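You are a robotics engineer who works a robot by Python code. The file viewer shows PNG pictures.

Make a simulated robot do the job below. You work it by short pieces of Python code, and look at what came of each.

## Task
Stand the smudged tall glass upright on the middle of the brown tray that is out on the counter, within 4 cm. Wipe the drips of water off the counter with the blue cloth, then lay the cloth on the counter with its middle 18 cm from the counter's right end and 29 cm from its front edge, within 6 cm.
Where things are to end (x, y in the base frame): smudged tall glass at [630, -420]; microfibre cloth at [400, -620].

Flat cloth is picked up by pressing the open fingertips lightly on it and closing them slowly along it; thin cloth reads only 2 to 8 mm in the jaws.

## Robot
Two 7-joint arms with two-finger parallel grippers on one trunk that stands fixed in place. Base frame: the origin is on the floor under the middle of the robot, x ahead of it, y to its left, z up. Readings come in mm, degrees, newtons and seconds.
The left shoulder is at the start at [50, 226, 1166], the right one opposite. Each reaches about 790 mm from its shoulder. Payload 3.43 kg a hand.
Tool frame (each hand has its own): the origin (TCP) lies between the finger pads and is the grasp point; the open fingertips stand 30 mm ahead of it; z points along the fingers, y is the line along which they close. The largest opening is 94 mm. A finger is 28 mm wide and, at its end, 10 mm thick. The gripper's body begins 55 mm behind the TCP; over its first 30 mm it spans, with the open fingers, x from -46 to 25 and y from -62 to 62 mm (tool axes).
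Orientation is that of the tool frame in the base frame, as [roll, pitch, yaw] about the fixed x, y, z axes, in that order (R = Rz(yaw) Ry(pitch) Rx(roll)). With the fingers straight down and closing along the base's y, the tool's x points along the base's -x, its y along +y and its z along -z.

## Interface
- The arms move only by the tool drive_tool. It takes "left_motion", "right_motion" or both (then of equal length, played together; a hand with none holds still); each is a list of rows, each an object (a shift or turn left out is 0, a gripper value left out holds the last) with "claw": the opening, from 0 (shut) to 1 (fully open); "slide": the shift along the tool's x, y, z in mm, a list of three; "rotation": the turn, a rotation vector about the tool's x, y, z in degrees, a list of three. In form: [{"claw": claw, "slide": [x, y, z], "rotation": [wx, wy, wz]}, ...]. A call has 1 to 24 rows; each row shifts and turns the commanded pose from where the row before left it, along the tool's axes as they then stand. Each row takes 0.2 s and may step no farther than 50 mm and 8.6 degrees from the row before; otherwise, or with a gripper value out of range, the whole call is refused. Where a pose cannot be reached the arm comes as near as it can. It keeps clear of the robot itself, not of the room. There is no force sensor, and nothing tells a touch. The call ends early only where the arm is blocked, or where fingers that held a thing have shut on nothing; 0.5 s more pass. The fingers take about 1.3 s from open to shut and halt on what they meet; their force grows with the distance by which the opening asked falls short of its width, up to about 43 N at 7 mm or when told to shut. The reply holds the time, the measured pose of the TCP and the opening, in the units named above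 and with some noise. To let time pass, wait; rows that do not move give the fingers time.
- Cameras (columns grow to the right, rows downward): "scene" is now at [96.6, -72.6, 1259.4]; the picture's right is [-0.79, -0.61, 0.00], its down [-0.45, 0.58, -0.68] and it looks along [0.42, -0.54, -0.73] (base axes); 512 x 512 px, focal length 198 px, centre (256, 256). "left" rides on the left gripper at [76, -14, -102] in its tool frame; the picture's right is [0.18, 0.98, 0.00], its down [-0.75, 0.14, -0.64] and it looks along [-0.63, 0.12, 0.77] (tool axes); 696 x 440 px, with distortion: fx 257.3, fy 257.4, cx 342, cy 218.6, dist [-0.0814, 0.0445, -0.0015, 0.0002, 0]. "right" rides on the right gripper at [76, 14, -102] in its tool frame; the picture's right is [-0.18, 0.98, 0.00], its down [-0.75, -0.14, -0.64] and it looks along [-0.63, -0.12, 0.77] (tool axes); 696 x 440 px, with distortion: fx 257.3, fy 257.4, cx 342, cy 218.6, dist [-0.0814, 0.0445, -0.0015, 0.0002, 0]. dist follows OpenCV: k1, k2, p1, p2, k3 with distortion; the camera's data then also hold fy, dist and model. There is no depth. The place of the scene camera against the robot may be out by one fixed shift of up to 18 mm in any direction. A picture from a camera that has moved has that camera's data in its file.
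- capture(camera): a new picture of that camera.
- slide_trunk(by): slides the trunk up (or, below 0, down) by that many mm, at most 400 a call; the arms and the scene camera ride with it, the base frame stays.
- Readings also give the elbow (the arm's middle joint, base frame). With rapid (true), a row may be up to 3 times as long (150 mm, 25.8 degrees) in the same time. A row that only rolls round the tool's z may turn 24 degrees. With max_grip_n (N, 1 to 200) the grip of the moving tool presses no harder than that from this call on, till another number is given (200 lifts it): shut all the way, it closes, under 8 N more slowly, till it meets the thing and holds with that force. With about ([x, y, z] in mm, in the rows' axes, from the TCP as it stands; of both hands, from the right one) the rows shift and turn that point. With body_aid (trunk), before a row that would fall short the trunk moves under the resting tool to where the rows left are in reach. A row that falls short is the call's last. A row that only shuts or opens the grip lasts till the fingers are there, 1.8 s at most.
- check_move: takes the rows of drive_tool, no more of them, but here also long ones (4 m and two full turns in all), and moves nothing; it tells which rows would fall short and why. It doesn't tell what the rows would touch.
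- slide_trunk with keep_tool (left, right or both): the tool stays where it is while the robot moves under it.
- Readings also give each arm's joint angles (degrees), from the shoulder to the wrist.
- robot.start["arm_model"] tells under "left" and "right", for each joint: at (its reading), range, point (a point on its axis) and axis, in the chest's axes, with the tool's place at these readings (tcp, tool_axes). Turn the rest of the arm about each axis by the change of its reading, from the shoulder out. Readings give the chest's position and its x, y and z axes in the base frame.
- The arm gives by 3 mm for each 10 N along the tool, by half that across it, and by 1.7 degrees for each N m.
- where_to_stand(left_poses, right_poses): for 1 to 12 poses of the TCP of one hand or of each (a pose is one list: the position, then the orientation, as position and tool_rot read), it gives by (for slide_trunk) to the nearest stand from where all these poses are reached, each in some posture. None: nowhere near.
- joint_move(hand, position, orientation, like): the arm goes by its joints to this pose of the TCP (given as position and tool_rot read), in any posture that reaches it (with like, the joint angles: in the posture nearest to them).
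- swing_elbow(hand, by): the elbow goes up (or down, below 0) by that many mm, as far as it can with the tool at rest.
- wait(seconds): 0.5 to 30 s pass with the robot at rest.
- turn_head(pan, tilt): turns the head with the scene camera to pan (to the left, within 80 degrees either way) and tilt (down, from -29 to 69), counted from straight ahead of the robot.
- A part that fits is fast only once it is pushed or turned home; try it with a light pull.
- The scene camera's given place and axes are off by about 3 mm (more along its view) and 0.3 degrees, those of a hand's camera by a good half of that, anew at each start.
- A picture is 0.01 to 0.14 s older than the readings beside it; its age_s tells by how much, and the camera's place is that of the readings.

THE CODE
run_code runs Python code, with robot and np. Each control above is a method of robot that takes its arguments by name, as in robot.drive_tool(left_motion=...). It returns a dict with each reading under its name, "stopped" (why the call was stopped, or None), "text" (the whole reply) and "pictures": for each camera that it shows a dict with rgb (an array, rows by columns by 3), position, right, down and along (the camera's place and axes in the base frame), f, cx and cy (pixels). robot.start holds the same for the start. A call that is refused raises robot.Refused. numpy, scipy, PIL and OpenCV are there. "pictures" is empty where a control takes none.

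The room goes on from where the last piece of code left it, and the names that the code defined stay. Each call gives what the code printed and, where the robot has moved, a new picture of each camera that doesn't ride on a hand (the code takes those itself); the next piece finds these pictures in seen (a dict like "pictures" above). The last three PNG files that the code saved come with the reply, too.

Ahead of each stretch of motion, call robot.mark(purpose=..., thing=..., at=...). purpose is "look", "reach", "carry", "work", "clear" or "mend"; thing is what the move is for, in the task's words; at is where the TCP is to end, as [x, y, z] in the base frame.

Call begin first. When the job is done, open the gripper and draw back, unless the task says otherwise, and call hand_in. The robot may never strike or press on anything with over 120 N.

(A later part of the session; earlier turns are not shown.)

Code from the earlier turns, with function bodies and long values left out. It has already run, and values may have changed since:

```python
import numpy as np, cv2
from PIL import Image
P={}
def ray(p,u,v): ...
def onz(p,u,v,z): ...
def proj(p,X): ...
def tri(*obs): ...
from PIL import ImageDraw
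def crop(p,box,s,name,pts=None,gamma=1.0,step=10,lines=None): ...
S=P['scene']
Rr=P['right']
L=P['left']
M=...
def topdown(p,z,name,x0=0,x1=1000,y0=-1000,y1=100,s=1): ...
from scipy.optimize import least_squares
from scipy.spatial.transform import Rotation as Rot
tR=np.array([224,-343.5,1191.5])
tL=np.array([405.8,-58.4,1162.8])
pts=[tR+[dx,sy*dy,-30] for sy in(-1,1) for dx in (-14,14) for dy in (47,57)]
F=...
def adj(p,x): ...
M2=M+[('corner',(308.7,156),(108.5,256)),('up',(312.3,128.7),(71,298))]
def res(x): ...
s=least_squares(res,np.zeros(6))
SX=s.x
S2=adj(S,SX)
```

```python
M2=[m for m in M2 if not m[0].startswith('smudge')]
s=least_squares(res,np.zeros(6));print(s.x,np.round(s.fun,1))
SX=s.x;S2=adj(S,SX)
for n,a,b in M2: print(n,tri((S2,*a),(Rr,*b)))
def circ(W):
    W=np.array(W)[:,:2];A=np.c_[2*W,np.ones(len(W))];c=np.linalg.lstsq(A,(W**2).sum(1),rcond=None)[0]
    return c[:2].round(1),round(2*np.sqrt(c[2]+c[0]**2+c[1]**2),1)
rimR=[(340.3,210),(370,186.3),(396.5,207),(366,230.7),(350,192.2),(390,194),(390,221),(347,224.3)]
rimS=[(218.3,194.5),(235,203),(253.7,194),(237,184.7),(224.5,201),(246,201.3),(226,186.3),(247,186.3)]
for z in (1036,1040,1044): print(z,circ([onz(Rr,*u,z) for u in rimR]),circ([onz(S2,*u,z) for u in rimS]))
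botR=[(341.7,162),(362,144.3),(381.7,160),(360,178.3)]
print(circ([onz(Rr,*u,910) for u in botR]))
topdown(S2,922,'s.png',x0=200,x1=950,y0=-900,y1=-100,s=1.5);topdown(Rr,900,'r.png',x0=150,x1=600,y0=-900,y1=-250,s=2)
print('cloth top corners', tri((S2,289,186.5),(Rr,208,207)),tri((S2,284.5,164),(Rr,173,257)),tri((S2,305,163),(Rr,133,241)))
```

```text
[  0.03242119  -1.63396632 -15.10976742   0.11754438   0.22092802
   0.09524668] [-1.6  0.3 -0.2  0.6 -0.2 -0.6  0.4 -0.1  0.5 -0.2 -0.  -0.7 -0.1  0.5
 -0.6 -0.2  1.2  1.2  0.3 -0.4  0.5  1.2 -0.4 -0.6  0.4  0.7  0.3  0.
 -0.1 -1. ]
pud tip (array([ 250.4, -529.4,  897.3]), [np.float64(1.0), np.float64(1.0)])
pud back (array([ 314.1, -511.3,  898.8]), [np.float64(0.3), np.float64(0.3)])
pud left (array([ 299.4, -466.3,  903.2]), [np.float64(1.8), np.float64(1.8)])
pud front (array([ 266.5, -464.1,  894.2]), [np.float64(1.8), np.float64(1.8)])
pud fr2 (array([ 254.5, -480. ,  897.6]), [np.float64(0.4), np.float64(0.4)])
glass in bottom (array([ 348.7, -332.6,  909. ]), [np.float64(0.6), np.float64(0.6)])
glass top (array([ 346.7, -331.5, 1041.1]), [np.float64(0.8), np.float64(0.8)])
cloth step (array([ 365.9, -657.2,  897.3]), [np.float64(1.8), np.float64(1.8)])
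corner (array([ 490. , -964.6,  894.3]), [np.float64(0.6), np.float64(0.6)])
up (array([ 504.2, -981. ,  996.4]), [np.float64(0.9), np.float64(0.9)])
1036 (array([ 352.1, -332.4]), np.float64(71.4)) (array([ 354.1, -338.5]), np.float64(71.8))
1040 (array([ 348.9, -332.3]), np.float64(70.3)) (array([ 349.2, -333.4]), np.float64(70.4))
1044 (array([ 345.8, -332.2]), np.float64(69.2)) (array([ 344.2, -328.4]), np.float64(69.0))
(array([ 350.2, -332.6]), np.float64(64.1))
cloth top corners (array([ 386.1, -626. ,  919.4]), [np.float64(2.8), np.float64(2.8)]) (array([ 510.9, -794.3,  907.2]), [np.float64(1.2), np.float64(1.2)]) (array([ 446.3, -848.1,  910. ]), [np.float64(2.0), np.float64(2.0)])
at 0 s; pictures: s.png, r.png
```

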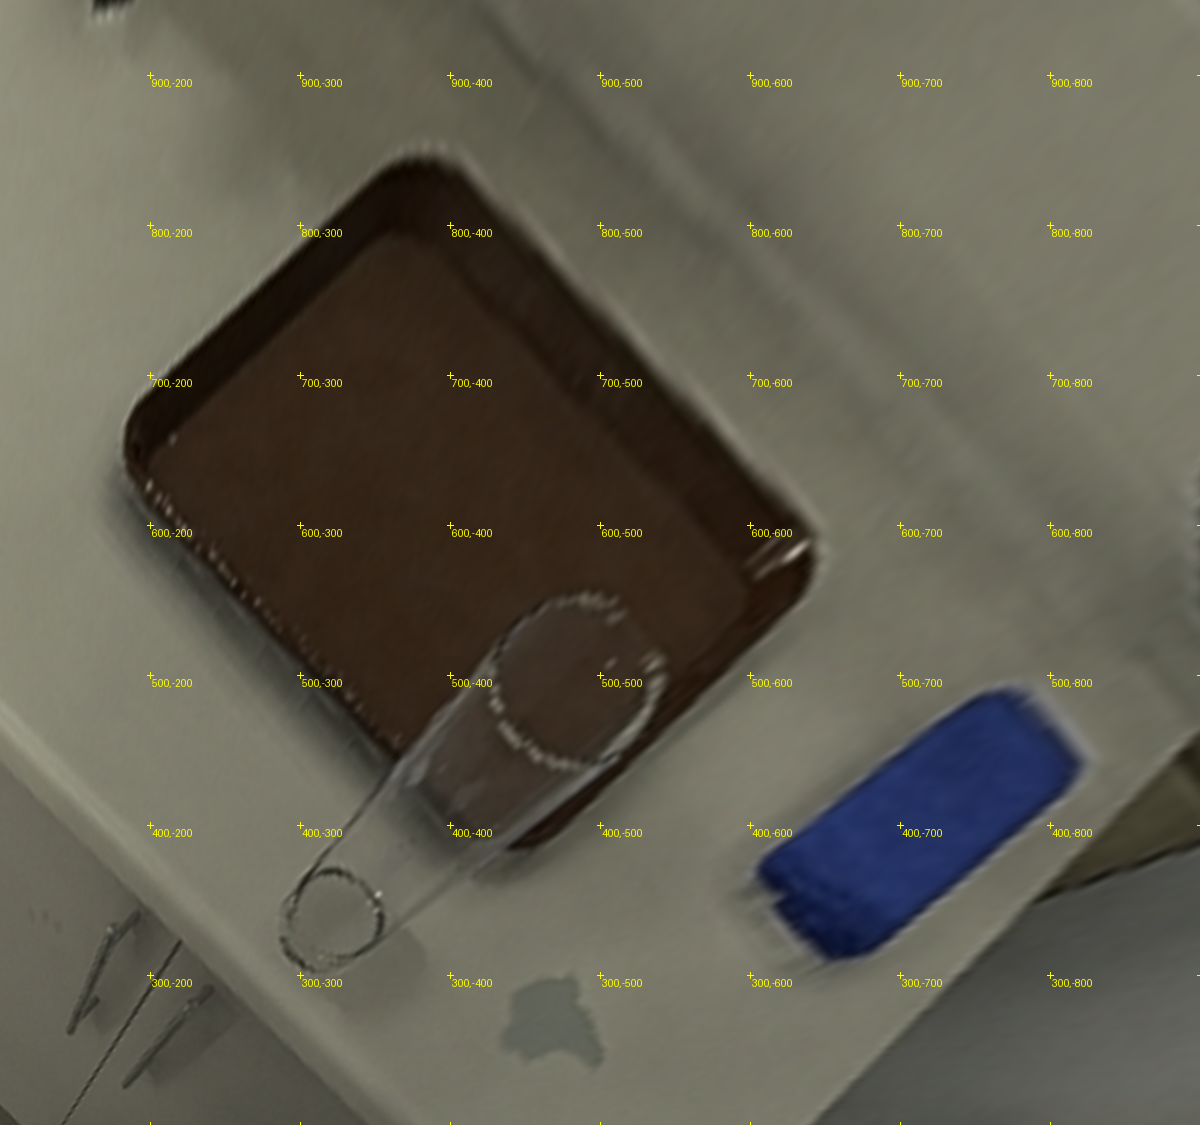

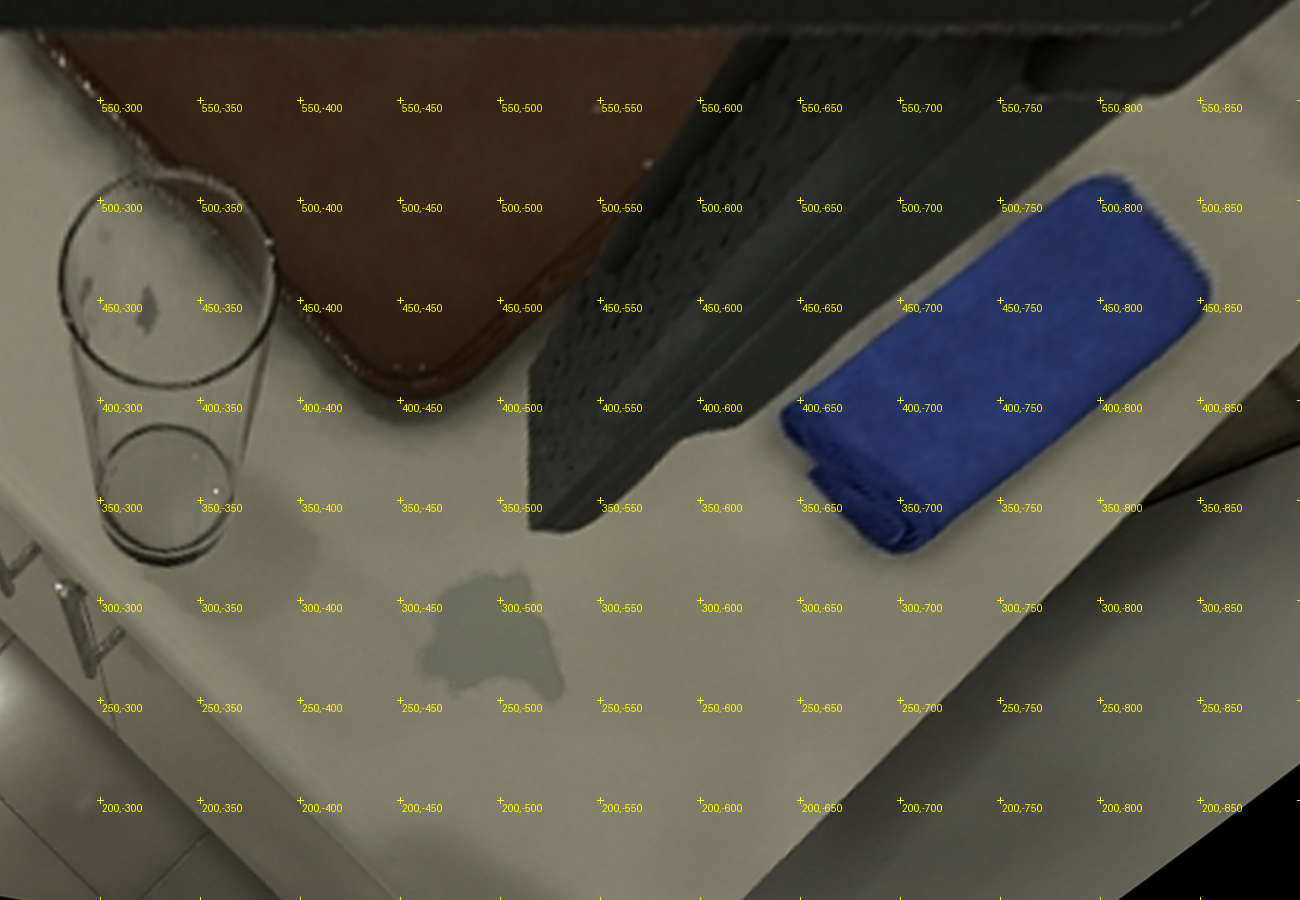

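```python
from scipy.spatial.transform import Slerp
from scipy.interpolate import CubicSpline, PchipInterpolator
def ori(psi,th=0,side=0):
    p,t=np.radians([psi,th]);f=np.array([np.cos(p),np.sin(p),0]);u=np.array([0,0,1.])
    z=np.sin(t)*f-np.cos(t)*u;x=-np.cos(t)*f-np.sin(t)*u
    return Rot.from_matrix(np.c_[x,np.cross(z,x),z])*Rot.from_euler('x',side,degrees=True)
cur={'p':np.array([224.,-343.5,1191.5]),'R':ori(0,0)}
def mkrows(poses,claws=None,start=None):
    p,R=(cur['p'],cur['R']) if start is None else start
    rows=[]
    for i,(q,Q) in enumerate(poses):
        r={'slide':[float(a) for a in R.inv().apply(np.array(q,float)-p)],'rotation':[float(a) for a in (R.inv()*Q).as_rotvec(degrees=True)]}
        if claws is not None and claws[i] is not None:r['claw']=float(claws[i])
        rows.append(r);p,R=np.array(q,float),Q
    return rows
def bez(ctrl,Q,n,start=None,ease=True):
    p,R=(cur['p'],cur['R']) if start is None else start
    C=np.array([p]+[np.array(c,float) for c in ctrl]);from math import comb
    k=len(C)-1;t=np.linspace(0,1,400)
    B=sum(comb(k,i)*((1-t)**(k-i)*t**i)[:,None]*C[i] for i in range(k+1))
    Ls=np.r_[0,np.cumsum(np.linalg.norm(np.diff(B,axis=0),axis=1))]+t*1e-9
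    sl=Slerp([0,1],Rot.concatenate([R,Q]));out=[]
    for j in range(1,n+1):
        a=j/n;s_=0.25*a+0.75*(1-np.cos(np.pi*a))/2 if ease else a
        s_=min(s_,1.)
        out.append((np.array([np.interp(s_*Ls[-1],Ls,B[:,i]) for i in range(3)]),sl(s_)))
    return out
def show(r):
    print({k:r[k] for k in r if k.startswith('right') or k in('t','stopped','chest position')})
def go(poses,claws=None,**kw):
    r=robot.drive_tool(right_motion=mkrows(poses,claws),**kw)
    cur['p'],cur['R']=np.array(poses[-1][0],float),poses[-1][1]
    show(r);print('cmd',cur['p'].round(1),cur['R'].as_euler('xyz',degrees=True).round(1))
    return r
def cap(c='right'):
    p=robot.capture(camera=c)['pictures'][c]
    return p
Qg=ori(-18,20);zg=Qg.apply([0,0,1])
G=np.array([349,-332.5,1012.]);pre=G-zg*80
T=np.array([630,-420,1015.])
print(robot.check_move(right_motion=mkrows([(pre,Qg),(G,Qg),(G+[10,0,55],Qg),(T+[0,0,50],Qg),(T,Qg),(T-zg*90,Qg),([420,-700,1050],ori(-52,0)),([415,-738,935],ori(-52,0)),([280,-490,935],ori(-52,0)),([220,-430,935],ori(-52,0))]))['text'])
```

```text
right hand would fall short: row 7, 8 (row 7: joint 1, 7 at its end (1 is at the shoulder); short by 18.0 mm and 2.0 degrees; another posture of the arm reaches the last pose; with body_aid the robot looks for a place from which the rows are in reach)
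at 0 s; pictures: scene
```

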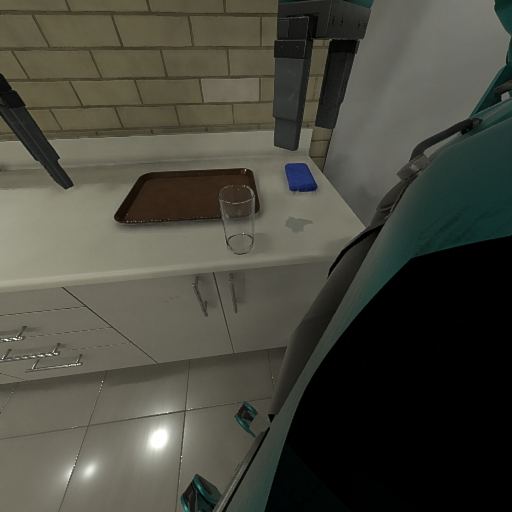

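```python
AM=robot.start['arm_model']['right']
def fk(q,chest=1165.8):
    R=np.eye(3);t=np.zeros(3);pts=[]
    for i in range(7):
        a=np.array(AM['axis'][i]);p=np.array(AM['point'][i])
        pts.append(R@p+t)
        Ri=Rot.from_rotvec(a/np.linalg.norm(a)*np.radians(q[i]-AM['at'][i])).as_matrix()
        t=t+R@(p-Ri@p);R=R@Ri
    o=np.array([0,0,chest])
    return R@np.array(AM['tcp'])+t+o,R@np.array(AM['tool_axes']).T,np.array(pts)+o
lo,hi=np.array(AM['range']).T
def ik(p,Q,q0,chest=1165.8,ez=None,w=0.02):
    def r(q):
        a,R,pts=fk(q,chest)
        return np.r_[a-p,Rot.from_matrix(R@Q.as_matrix().T).as_rotvec()*200,(q-q0)*w,[0 if ez is None else (pts[3,2]-ez)*.1]]
    s=least_squares(r,np.clip(q0,lo+.1,hi-.1),bounds=(lo,hi));return s.x,np.linalg.norm(s.fun[:6])
q0=np.array(AM['at'])
def sim(wps,q,chest=1165.8):
    p,R,_=fk(q,chest);R=Rot.from_matrix(R)
    for P_,Q in wps:
        for a,b in bez([P_],Q,6,start=(p,R),ease=False): q,e=ik(a,b,q,chest)
        p,R=np.array(P_,float),Q;pts=fk(q,chest)[2]
        print(np.round(p),q.round(),round(e,1),'elbow',pts[3].round(),'past end',round((-470-pts[3,0]-pts[3,1])/1.414))
    return q
sim([(pre,Qg),(G,Qg),(G+[10,0,55],Qg),(T+[0,0,50],Qg),(T,Qg),(T-zg*90,Qg),([420,-700,1050],ori(-52,0)),([415,-738,935],ori(-52,0)),([280,-490,935],ori(-52,0)),([220,-430,935],ori(-52,0))],q0)
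crop(Rr,(0,0,330,310),4,'r.png',gamma=.7,step=20)
crop(S,(280,0,512,400),3,'s.png',gamma=.7,step=20)
for uv in [(0,288),(114,202)]:
    o,d=ray(Rr,*uv);print(np.degrees(np.arctan2(d[1],d[0])))
for uv in [(332,128),(321.7,172)]:
    o,d=ray(S2,*uv);print(np.degrees(np.arctan2(d[1],d[0])))
```

```text
[ 323. -324. 1087.] [   8.  106.   11.  139.  -83.   82. -111.] 0.0 elbow [  57. -516. 1257.] past end -8
[ 349. -332. 1012.] [  -9.  106.    8.  138.  -99.   71. -108.] 0.0 elbow [  83. -517. 1249.] past end -26
[ 359. -332. 1067.] [  -5.  111.   15.  133.  -87.   74. -113.] 0.0 elbow [  79. -508. 1275.] past end -29
[ 630. -420. 1065.] [ -61.  143.   41.   53.  -62.   63. -156.] 0.0 elbow [ 275. -400. 1274.] past end -244
[ 630. -420. 1015.] [ -65.  142.   40.   56.  -63.   57. -154.] 0.0 elbow [ 280. -404. 1255.] past end -245
[ 601. -410. 1100.] [ -52.  139.   39.   64.  -64.   66. -151.] 0.0 elbow [ 246. -415. 1301.] past end -213
[ 420. -700. 1050.] [ -66.  123.   34.   19.  -53.   90. -172.] 7.3 elbow [ 215. -476. 1221.] past end -148
[ 415. -738.  935.] [ -66.  119.   10.   35.  -33.   65. -172.] 35.4 elbow [ 194. -490. 1209.] past end -123
[ 280. -490.  935.] [ -16.  138.  -38.  116.  -43.   31. -141.] 0.0 elbow [ 123. -440. 1369.] past end -109
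[ 220. -430.  935.] [ -14.  147.  -44.  134.  -46.   17. -136.] 0.0 elbow [ 124. -403. 1402.] past end -135
-67.85340362595319
-67.71909282268228
-70.35978248317953
-70.48469516446598
at 0 s; pictures: r.png, s.png
```

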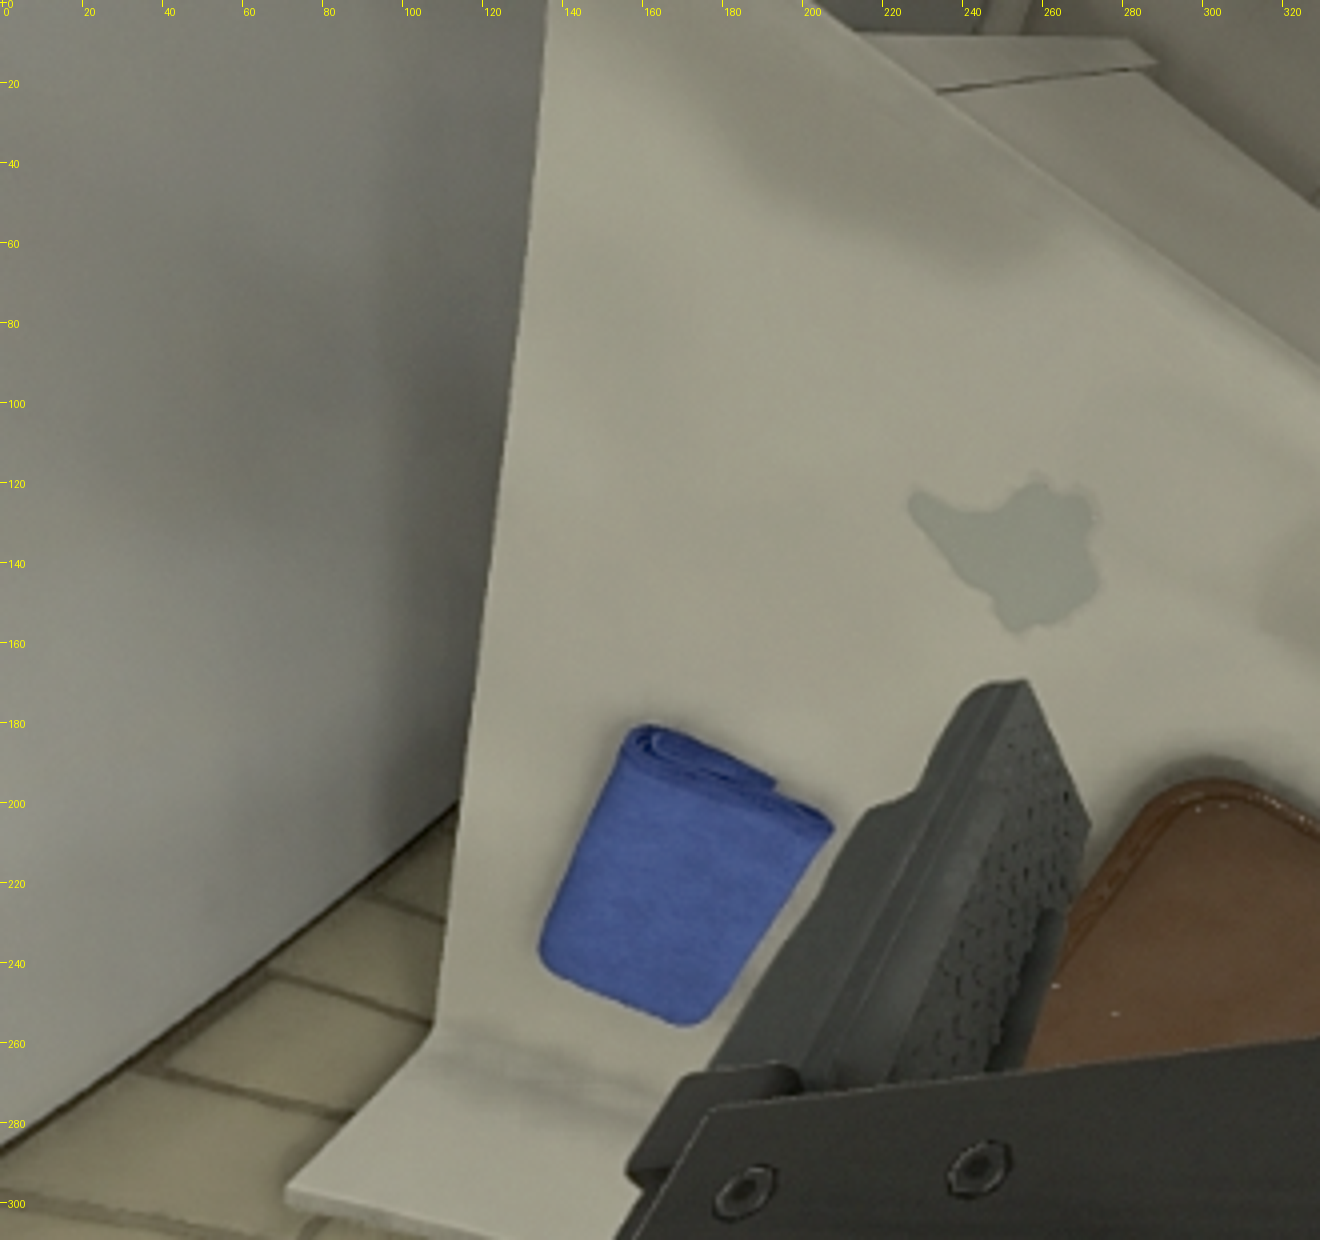

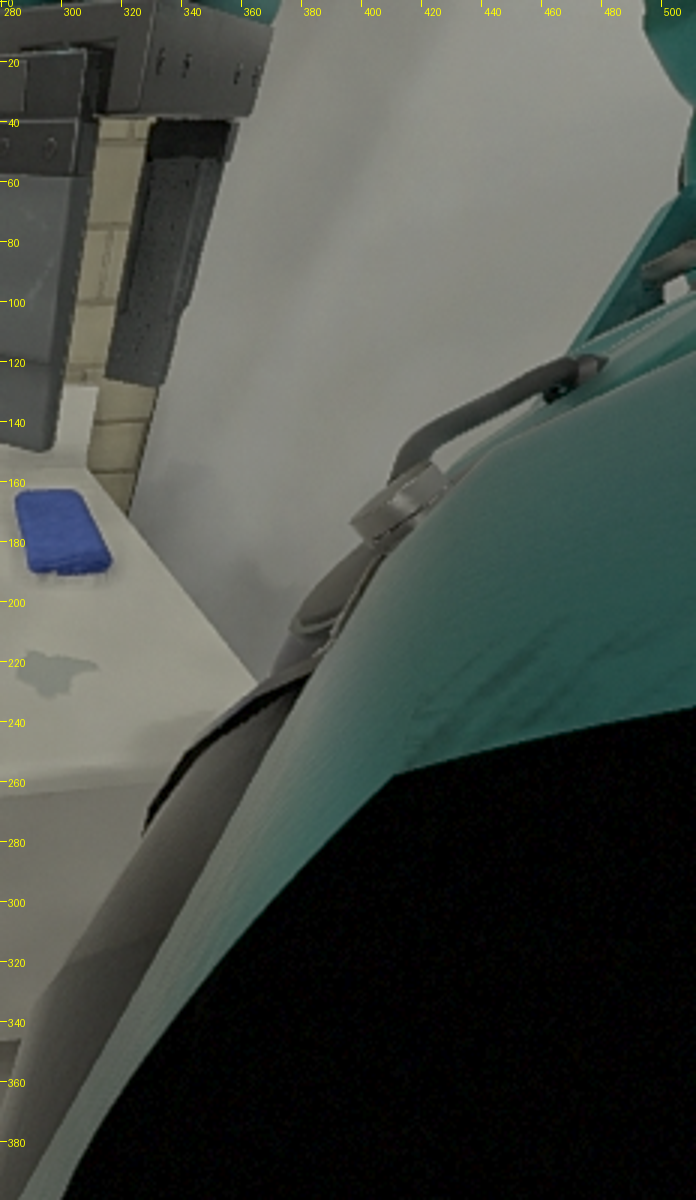

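```python
robot.mark(purpose='reach',thing='smudged tall glass',at=[float(a) for a in G])
r=go(bez([pre-zg*60],Qg,8))
R1=cap()
def ring(c,d,z,n=24): return [[c[0]+d/2*np.cos(a),c[1]+d/2*np.sin(a),z] for a in np.linspace(0,2*np.pi,n,endpoint=False)]
crop(R1,(0,0,696,440),2,'r.png',step=40,gamma=.8)
crop(R1,(240,30,460,260),5,'r2.png',pts=proj(R1,ring(G,70.3,1040)+ring(G,64,900)),gamma=.8)
```

```text
{'stopped': None, 't': 2.1, 'right_position': [303.6, -317.5, 1141.3], 'right_tool_rot': [-179.8, 19.9, 162.3], 'right_grip_width': 94.0, 'right_joint angles': [17.9, 115.4, 12.2, 136.7, -68.8, 83.3, -115.5], 'right_elbow': [28.6, -494.4, 1298.1], "right joints allow a turn about the tool's z of": [300.0, -60.0], 'chest position': [-0.2, 0.2, 1164.9]}
cmd [ 303.5 -317.7 1143.6] [180.  20. 162.]
at 2 s; pictures: scene, r.png, r2.png
```

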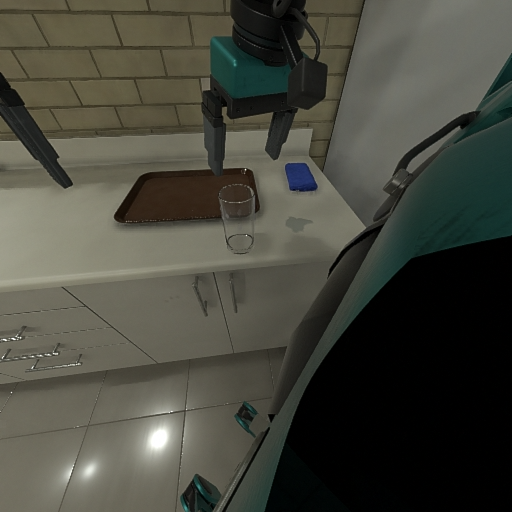

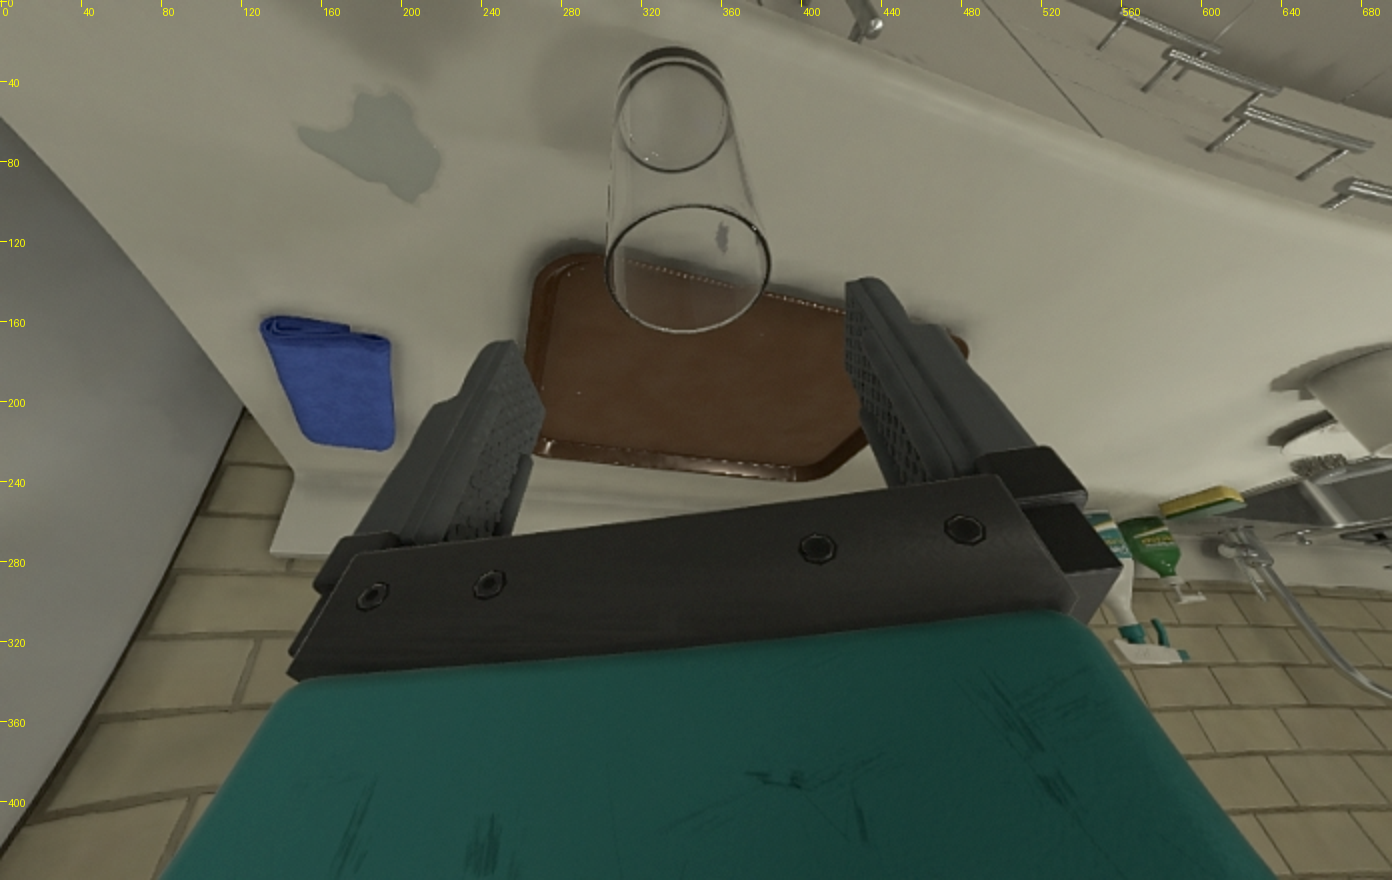

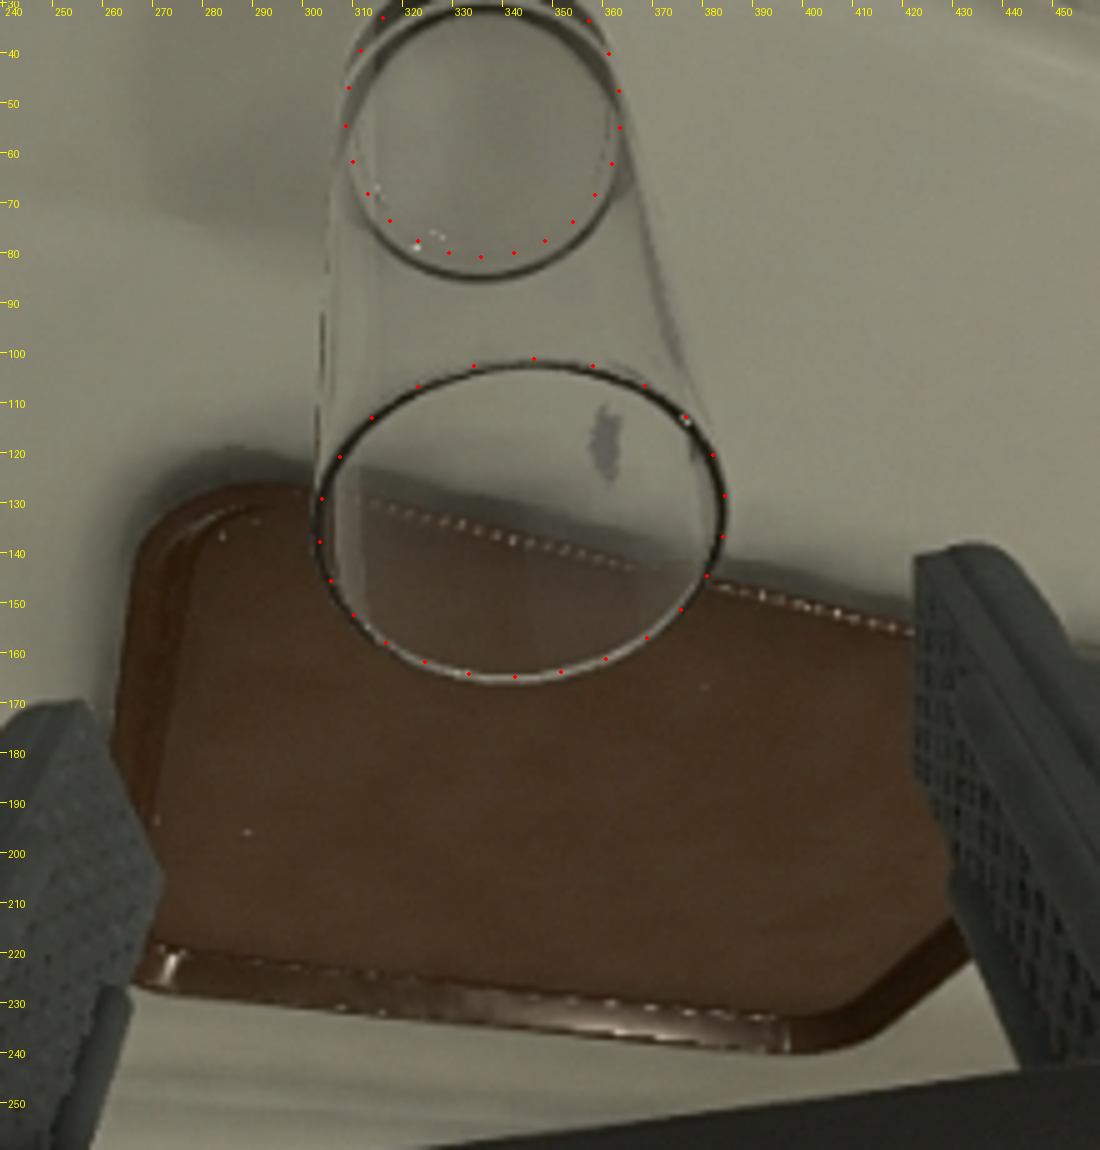

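```python
ps=bez([G],Qg,8)
r=go(ps+[ps[-1]],[None]*8+[0],max_grip_n=20)
R2=cap()
crop(R2,(0,0,696,440),2,'r.png',step=40,gamma=.8)
topdown(R1,918,'t.png',x0=200,x1=950,y0=-900,y1=-100,s=1.5)
print('speck on tray floor',tri((Rr,278.4,253),(R1,289,196)),tri((Rr,263.4,246),(R1,271,193.5)))
print('puddle',tri((Rr,227.5,123.5),(R1,148,64)),tri((Rr,253.5,158),(R1,206,101.5)))
```

```text
{'stopped': 'stopped in row 7 (right hand): the arm was blocked; the commanded pose is now the measured one', 't': 3.9, 'right_position': [333.8, -331.8, 1069.9], 'right_tool_rot': [-174.7, 20.2, 163.3], 'right_grip_width': 94.0, 'right_joint angles': [0.5, 116.3, 10.2, 138.0, -85.8, 74.4, -109.8], 'right_elbow': [67.8, -495.8, 1303.0], "right joints allow a turn about the tool's z of": [290.0, -60.0], 'chest position': [-0.3, 0.5, 1164.6]}
cmd [ 349.  -332.5 1012. ] [180.  20. 162.]
speck on tray floor (array([ 537.6, -544.4,  907. ]), [np.float64(0.8), np.float64(0.8)]) (array([ 513.3, -570.7,  904.8]), [np.float64(0.3), np.float64(0.3)])
puddle (array([ 249.7, -527.4,  900.1]), [np.float64(1.0), np.float64(1.0)]) (array([ 313.3, -510.1,  901.5]), [np.float64(0.0), np.float64(0.0)])
at 4 s; pictures: scene, r.png, t.png
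```

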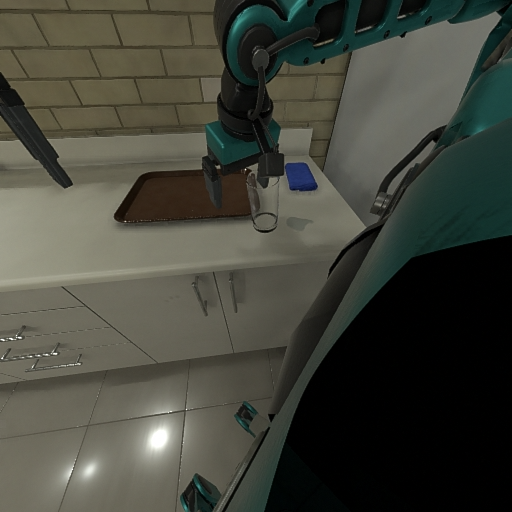

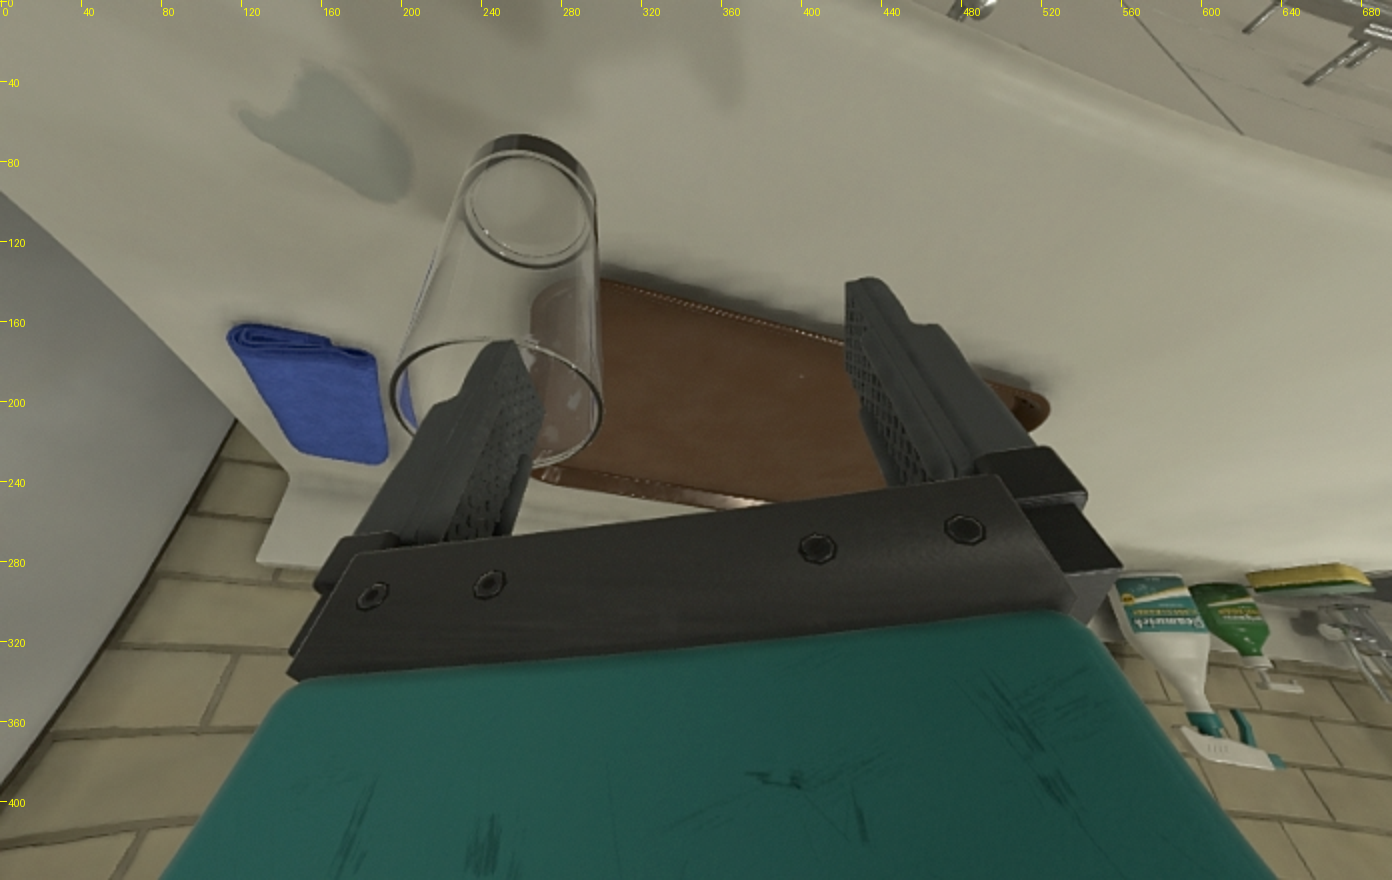

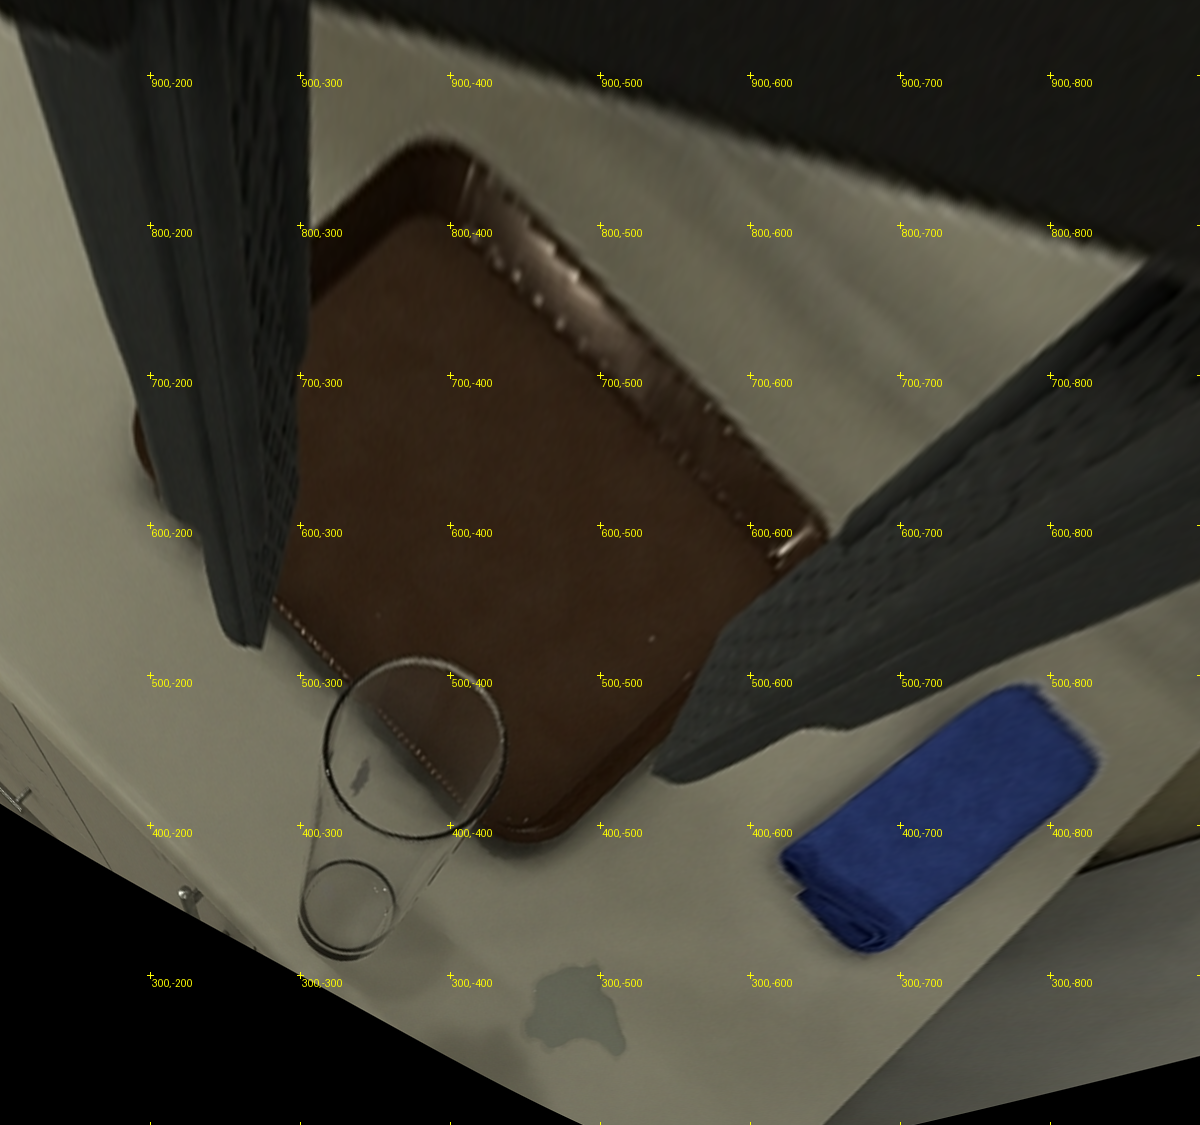

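```python
print(r['text'])
print(mkrows(ps,start=(pre-zg*60,Qg)))
rr=robot.capture(camera='right');print(rr['text']);R3=rr['pictures']['right']
S3=adj(cap('scene'),SX)
crop(R3,(100,20,460,280),4,'r.png',step=20,gamma=.8)
crop(S3,(185,130,330,260),8,'s.png',gamma=.7)
print(r['pictures'].keys())
crop(r['pictures']['scene'],(185,130,330,260),8,'s0.png',gamma=.7)
```

```text
t: 3.9
left_position: [404.4, -57.3, 1162.9]
left_tool_rot: [179.9, 0.0, -180.0]
left_grip_width: 93.8
left_joint angles: [108.7, 1.6, -77.8, 77.1, 106.1, -106.0, 79.8]
left_elbow: [338.6, 217.0, 1264.3]
right_position: [333.8, -331.8, 1069.9]
right_tool_rot: [-174.7, 20.2, 163.3]
right_grip_width: 94.0
right_joint angles: [0.5, 116.3, 10.2, 138.0, -85.8, 74.4, -109.8]
right_elbow: [67.8, -495.8, 1303.0]
right joints allow a turn about the tool's z of: [290.0, -60.0]
trunk travel left (down, up): [-194.0, 72.0]
chest position: [-0.3, 0.5, 1164.6]
chest axes: [[1.0, 0.0, 0.0007], [0.0, 1.0, -0.0003], [-0.0007, 0.0003, 1.0]]
head pan, tilt: [-52.1, 46.9]
stopped in row 7 (right hand): the arm was blocked; the commanded pose is now the measured one
[{'slide': [5.784196986647962e-14, -2.917296796388915e-14, 8.37132454315755], 'rotation': [0.0, -3.081162347667781e-15, 3.279947015259251e-15]}, {'slide': [-3.9708810096821306e-14, 2.2343787556378067e-15, 15.755569444548785], 'rotation': [0.0, 0.0, 0.0]}, {'slide': [-1.1013929206414531e-13, 3.217047436700523e-14, 21.407225813126402], 'rotation': [0.0, 0.0, 0.0]}, {'slide': [1.3997291825771881e-13, 2.927683483779433e-14, 24.465880199167334], 'rotation': [0.0, 0.0, 0.0]}, {'slide': [-8.967196857458095e-14, -9.768456186475234e-14, 24.465880199167174], 'rotation': [0.0, 3.081162347667781e-15, -3.279947015259251e-15]}, {'slide': [3.401197080299993e-14, 6.86764003144756e-14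, 21.40722581312659], 'rotation': [0.0, 0.0, 0.0]}, {'slide': [-7.941386300201874e-14, 2.155351348768156e-15, 15.755569444548678], 'rotation': [0.0, 0.0, 0.0]}, {'slide': [1.895878133469046e-14, -2.917296796388916e-14, 8.371324543157444], 'rotation': [0.0, 0.0, 0.0]}]
taken
dict_keys([])
Traceback (most recent call last):
  File "code10", line 9, in <module>
    crop(r['pictures']['scene'],(185,130,330,260),8,'s0.png',gamma=.7)
         ~~~~~~~~~~~~~^^^^^^^^^
KeyError: 'scene'
at 4 s; pictures: r.png, s.png
```

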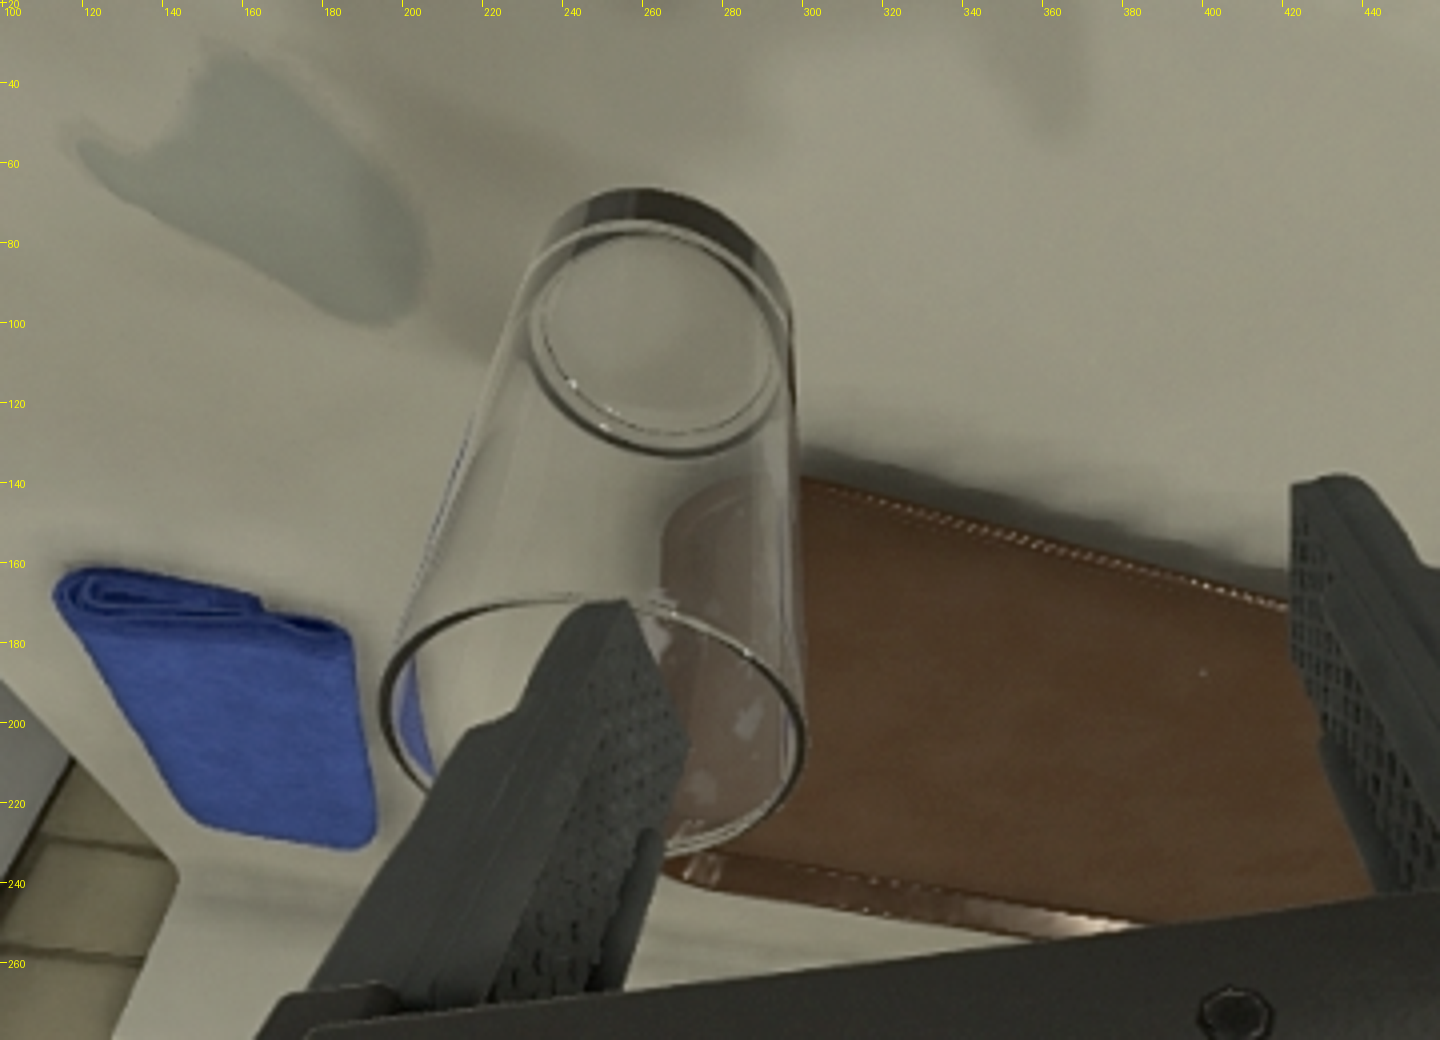

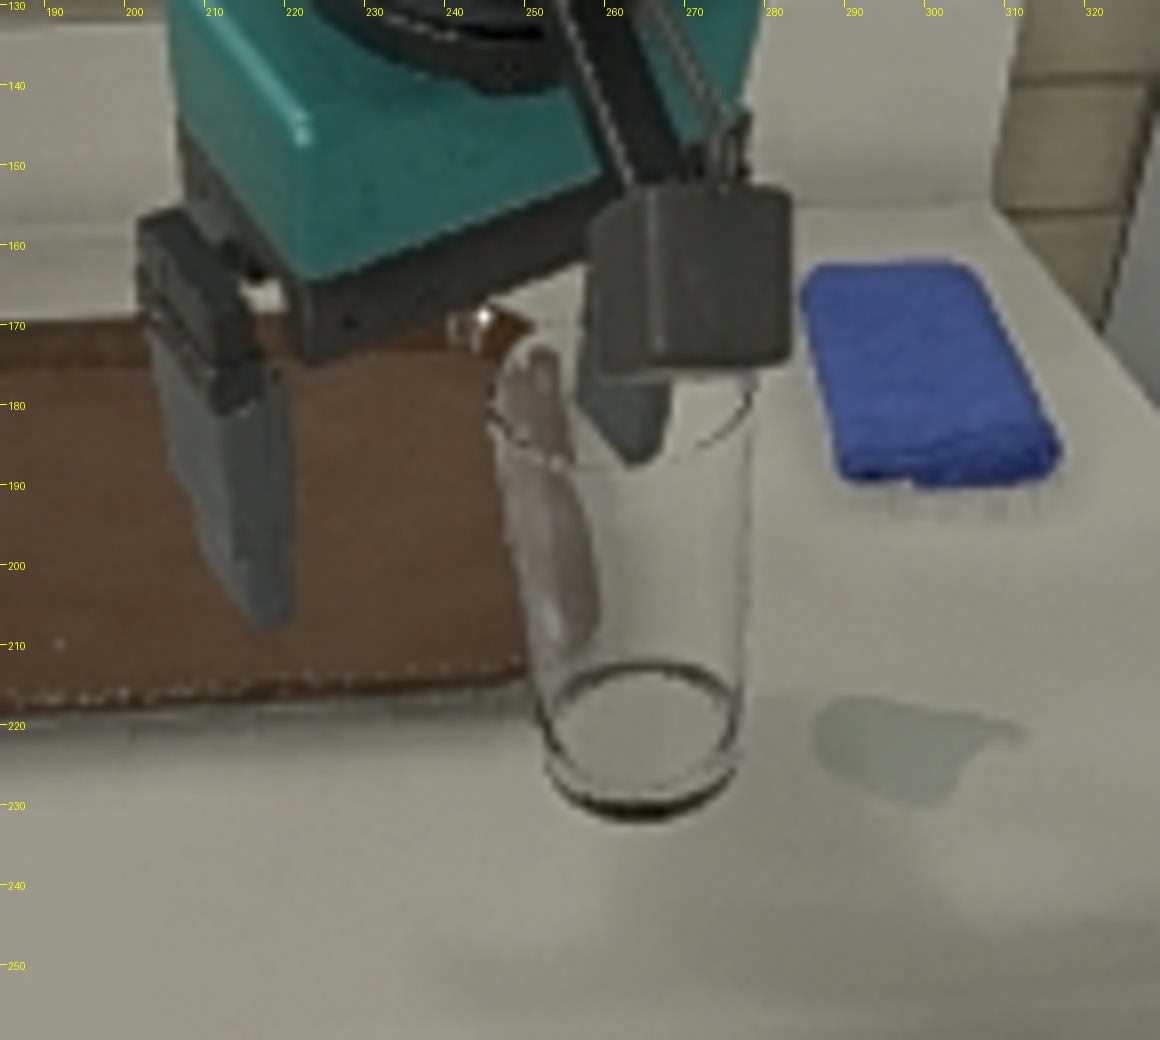

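```python
rimR=[(195.3,194),(205,177),(220,171),(240,168.8),(270,173),(290,185.5),(300,205),(290,223.5),(270,232),(204,215)]
rimS=[(246,181),(250,185.5),(255,187.3),(262,187.7),(272,185),(277,181)]
for z in (1036,1040,1044): print(z,circ([onz(R3,*u,z) for u in rimR]),circ([onz(S3,*u,z) for u in rimS]))
botS=[(252.5,219),(265,212.5),(276.7,219),(258,214),(272,214),(264,228.5)]
botR=[(232,103),(240,119),(255,130),(270,133),(285,128),(295,112),(260,76)]
for z in (906,910): print(z,circ([onz(R3,*u,z) for u in botR]),circ([onz(S3,*u,z) for u in botS]))
Rm=Rot.from_euler('xyz',r['right_tool_rot'],degrees=True);pm=np.array(r['right_position'])
for c in [(14,-47,30),(14,-57,30),(-14,-47,30),(14,47,30)]:print(c,(pm+Rm.apply(c)).round(1))
topdown(S3,900,'s.png',x0=150,x1=600,y0=-900,y1=-250,s=2);topdown(R3,900,'r.png',x0=150,x1=600,y0=-900,y1=-250,s=2);
```

```text
1036 (array([ 348.4, -418.8]), np.float64(84.3)) (array([ 346.6, -413.3]), np.float64(68.1))
1040 (array([ 344. , -413.2]), np.float64(81.0)) (array([ 341.8, -406.8]), np.float64(66.8))
1044 (array([ 339.7, -407.7]), np.float64(77.6)) (array([ 336.9, -400.2]), np.float64(65.5))
906 (array([ 351.9, -438.3]), np.float64(68.1)) (array([ 353. , -443.6]), np.float64(71.1))
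910 (array([ 349.9, -435.5]), np.float64(66.9)) (array([ 349.9, -439.2]), np.float64(70.3))
(14, -47, 30) [ 315.4 -378.  1041.1]
(14, -57, 30) [ 312.2 -387.5 1042. ]
(-14, -47, 30) [ 340.6 -385.6 1050.8]
(14, 47, 30) [ 345.2 -289.2 1033. ]
at 4 s; pictures: s.png, r.png
```

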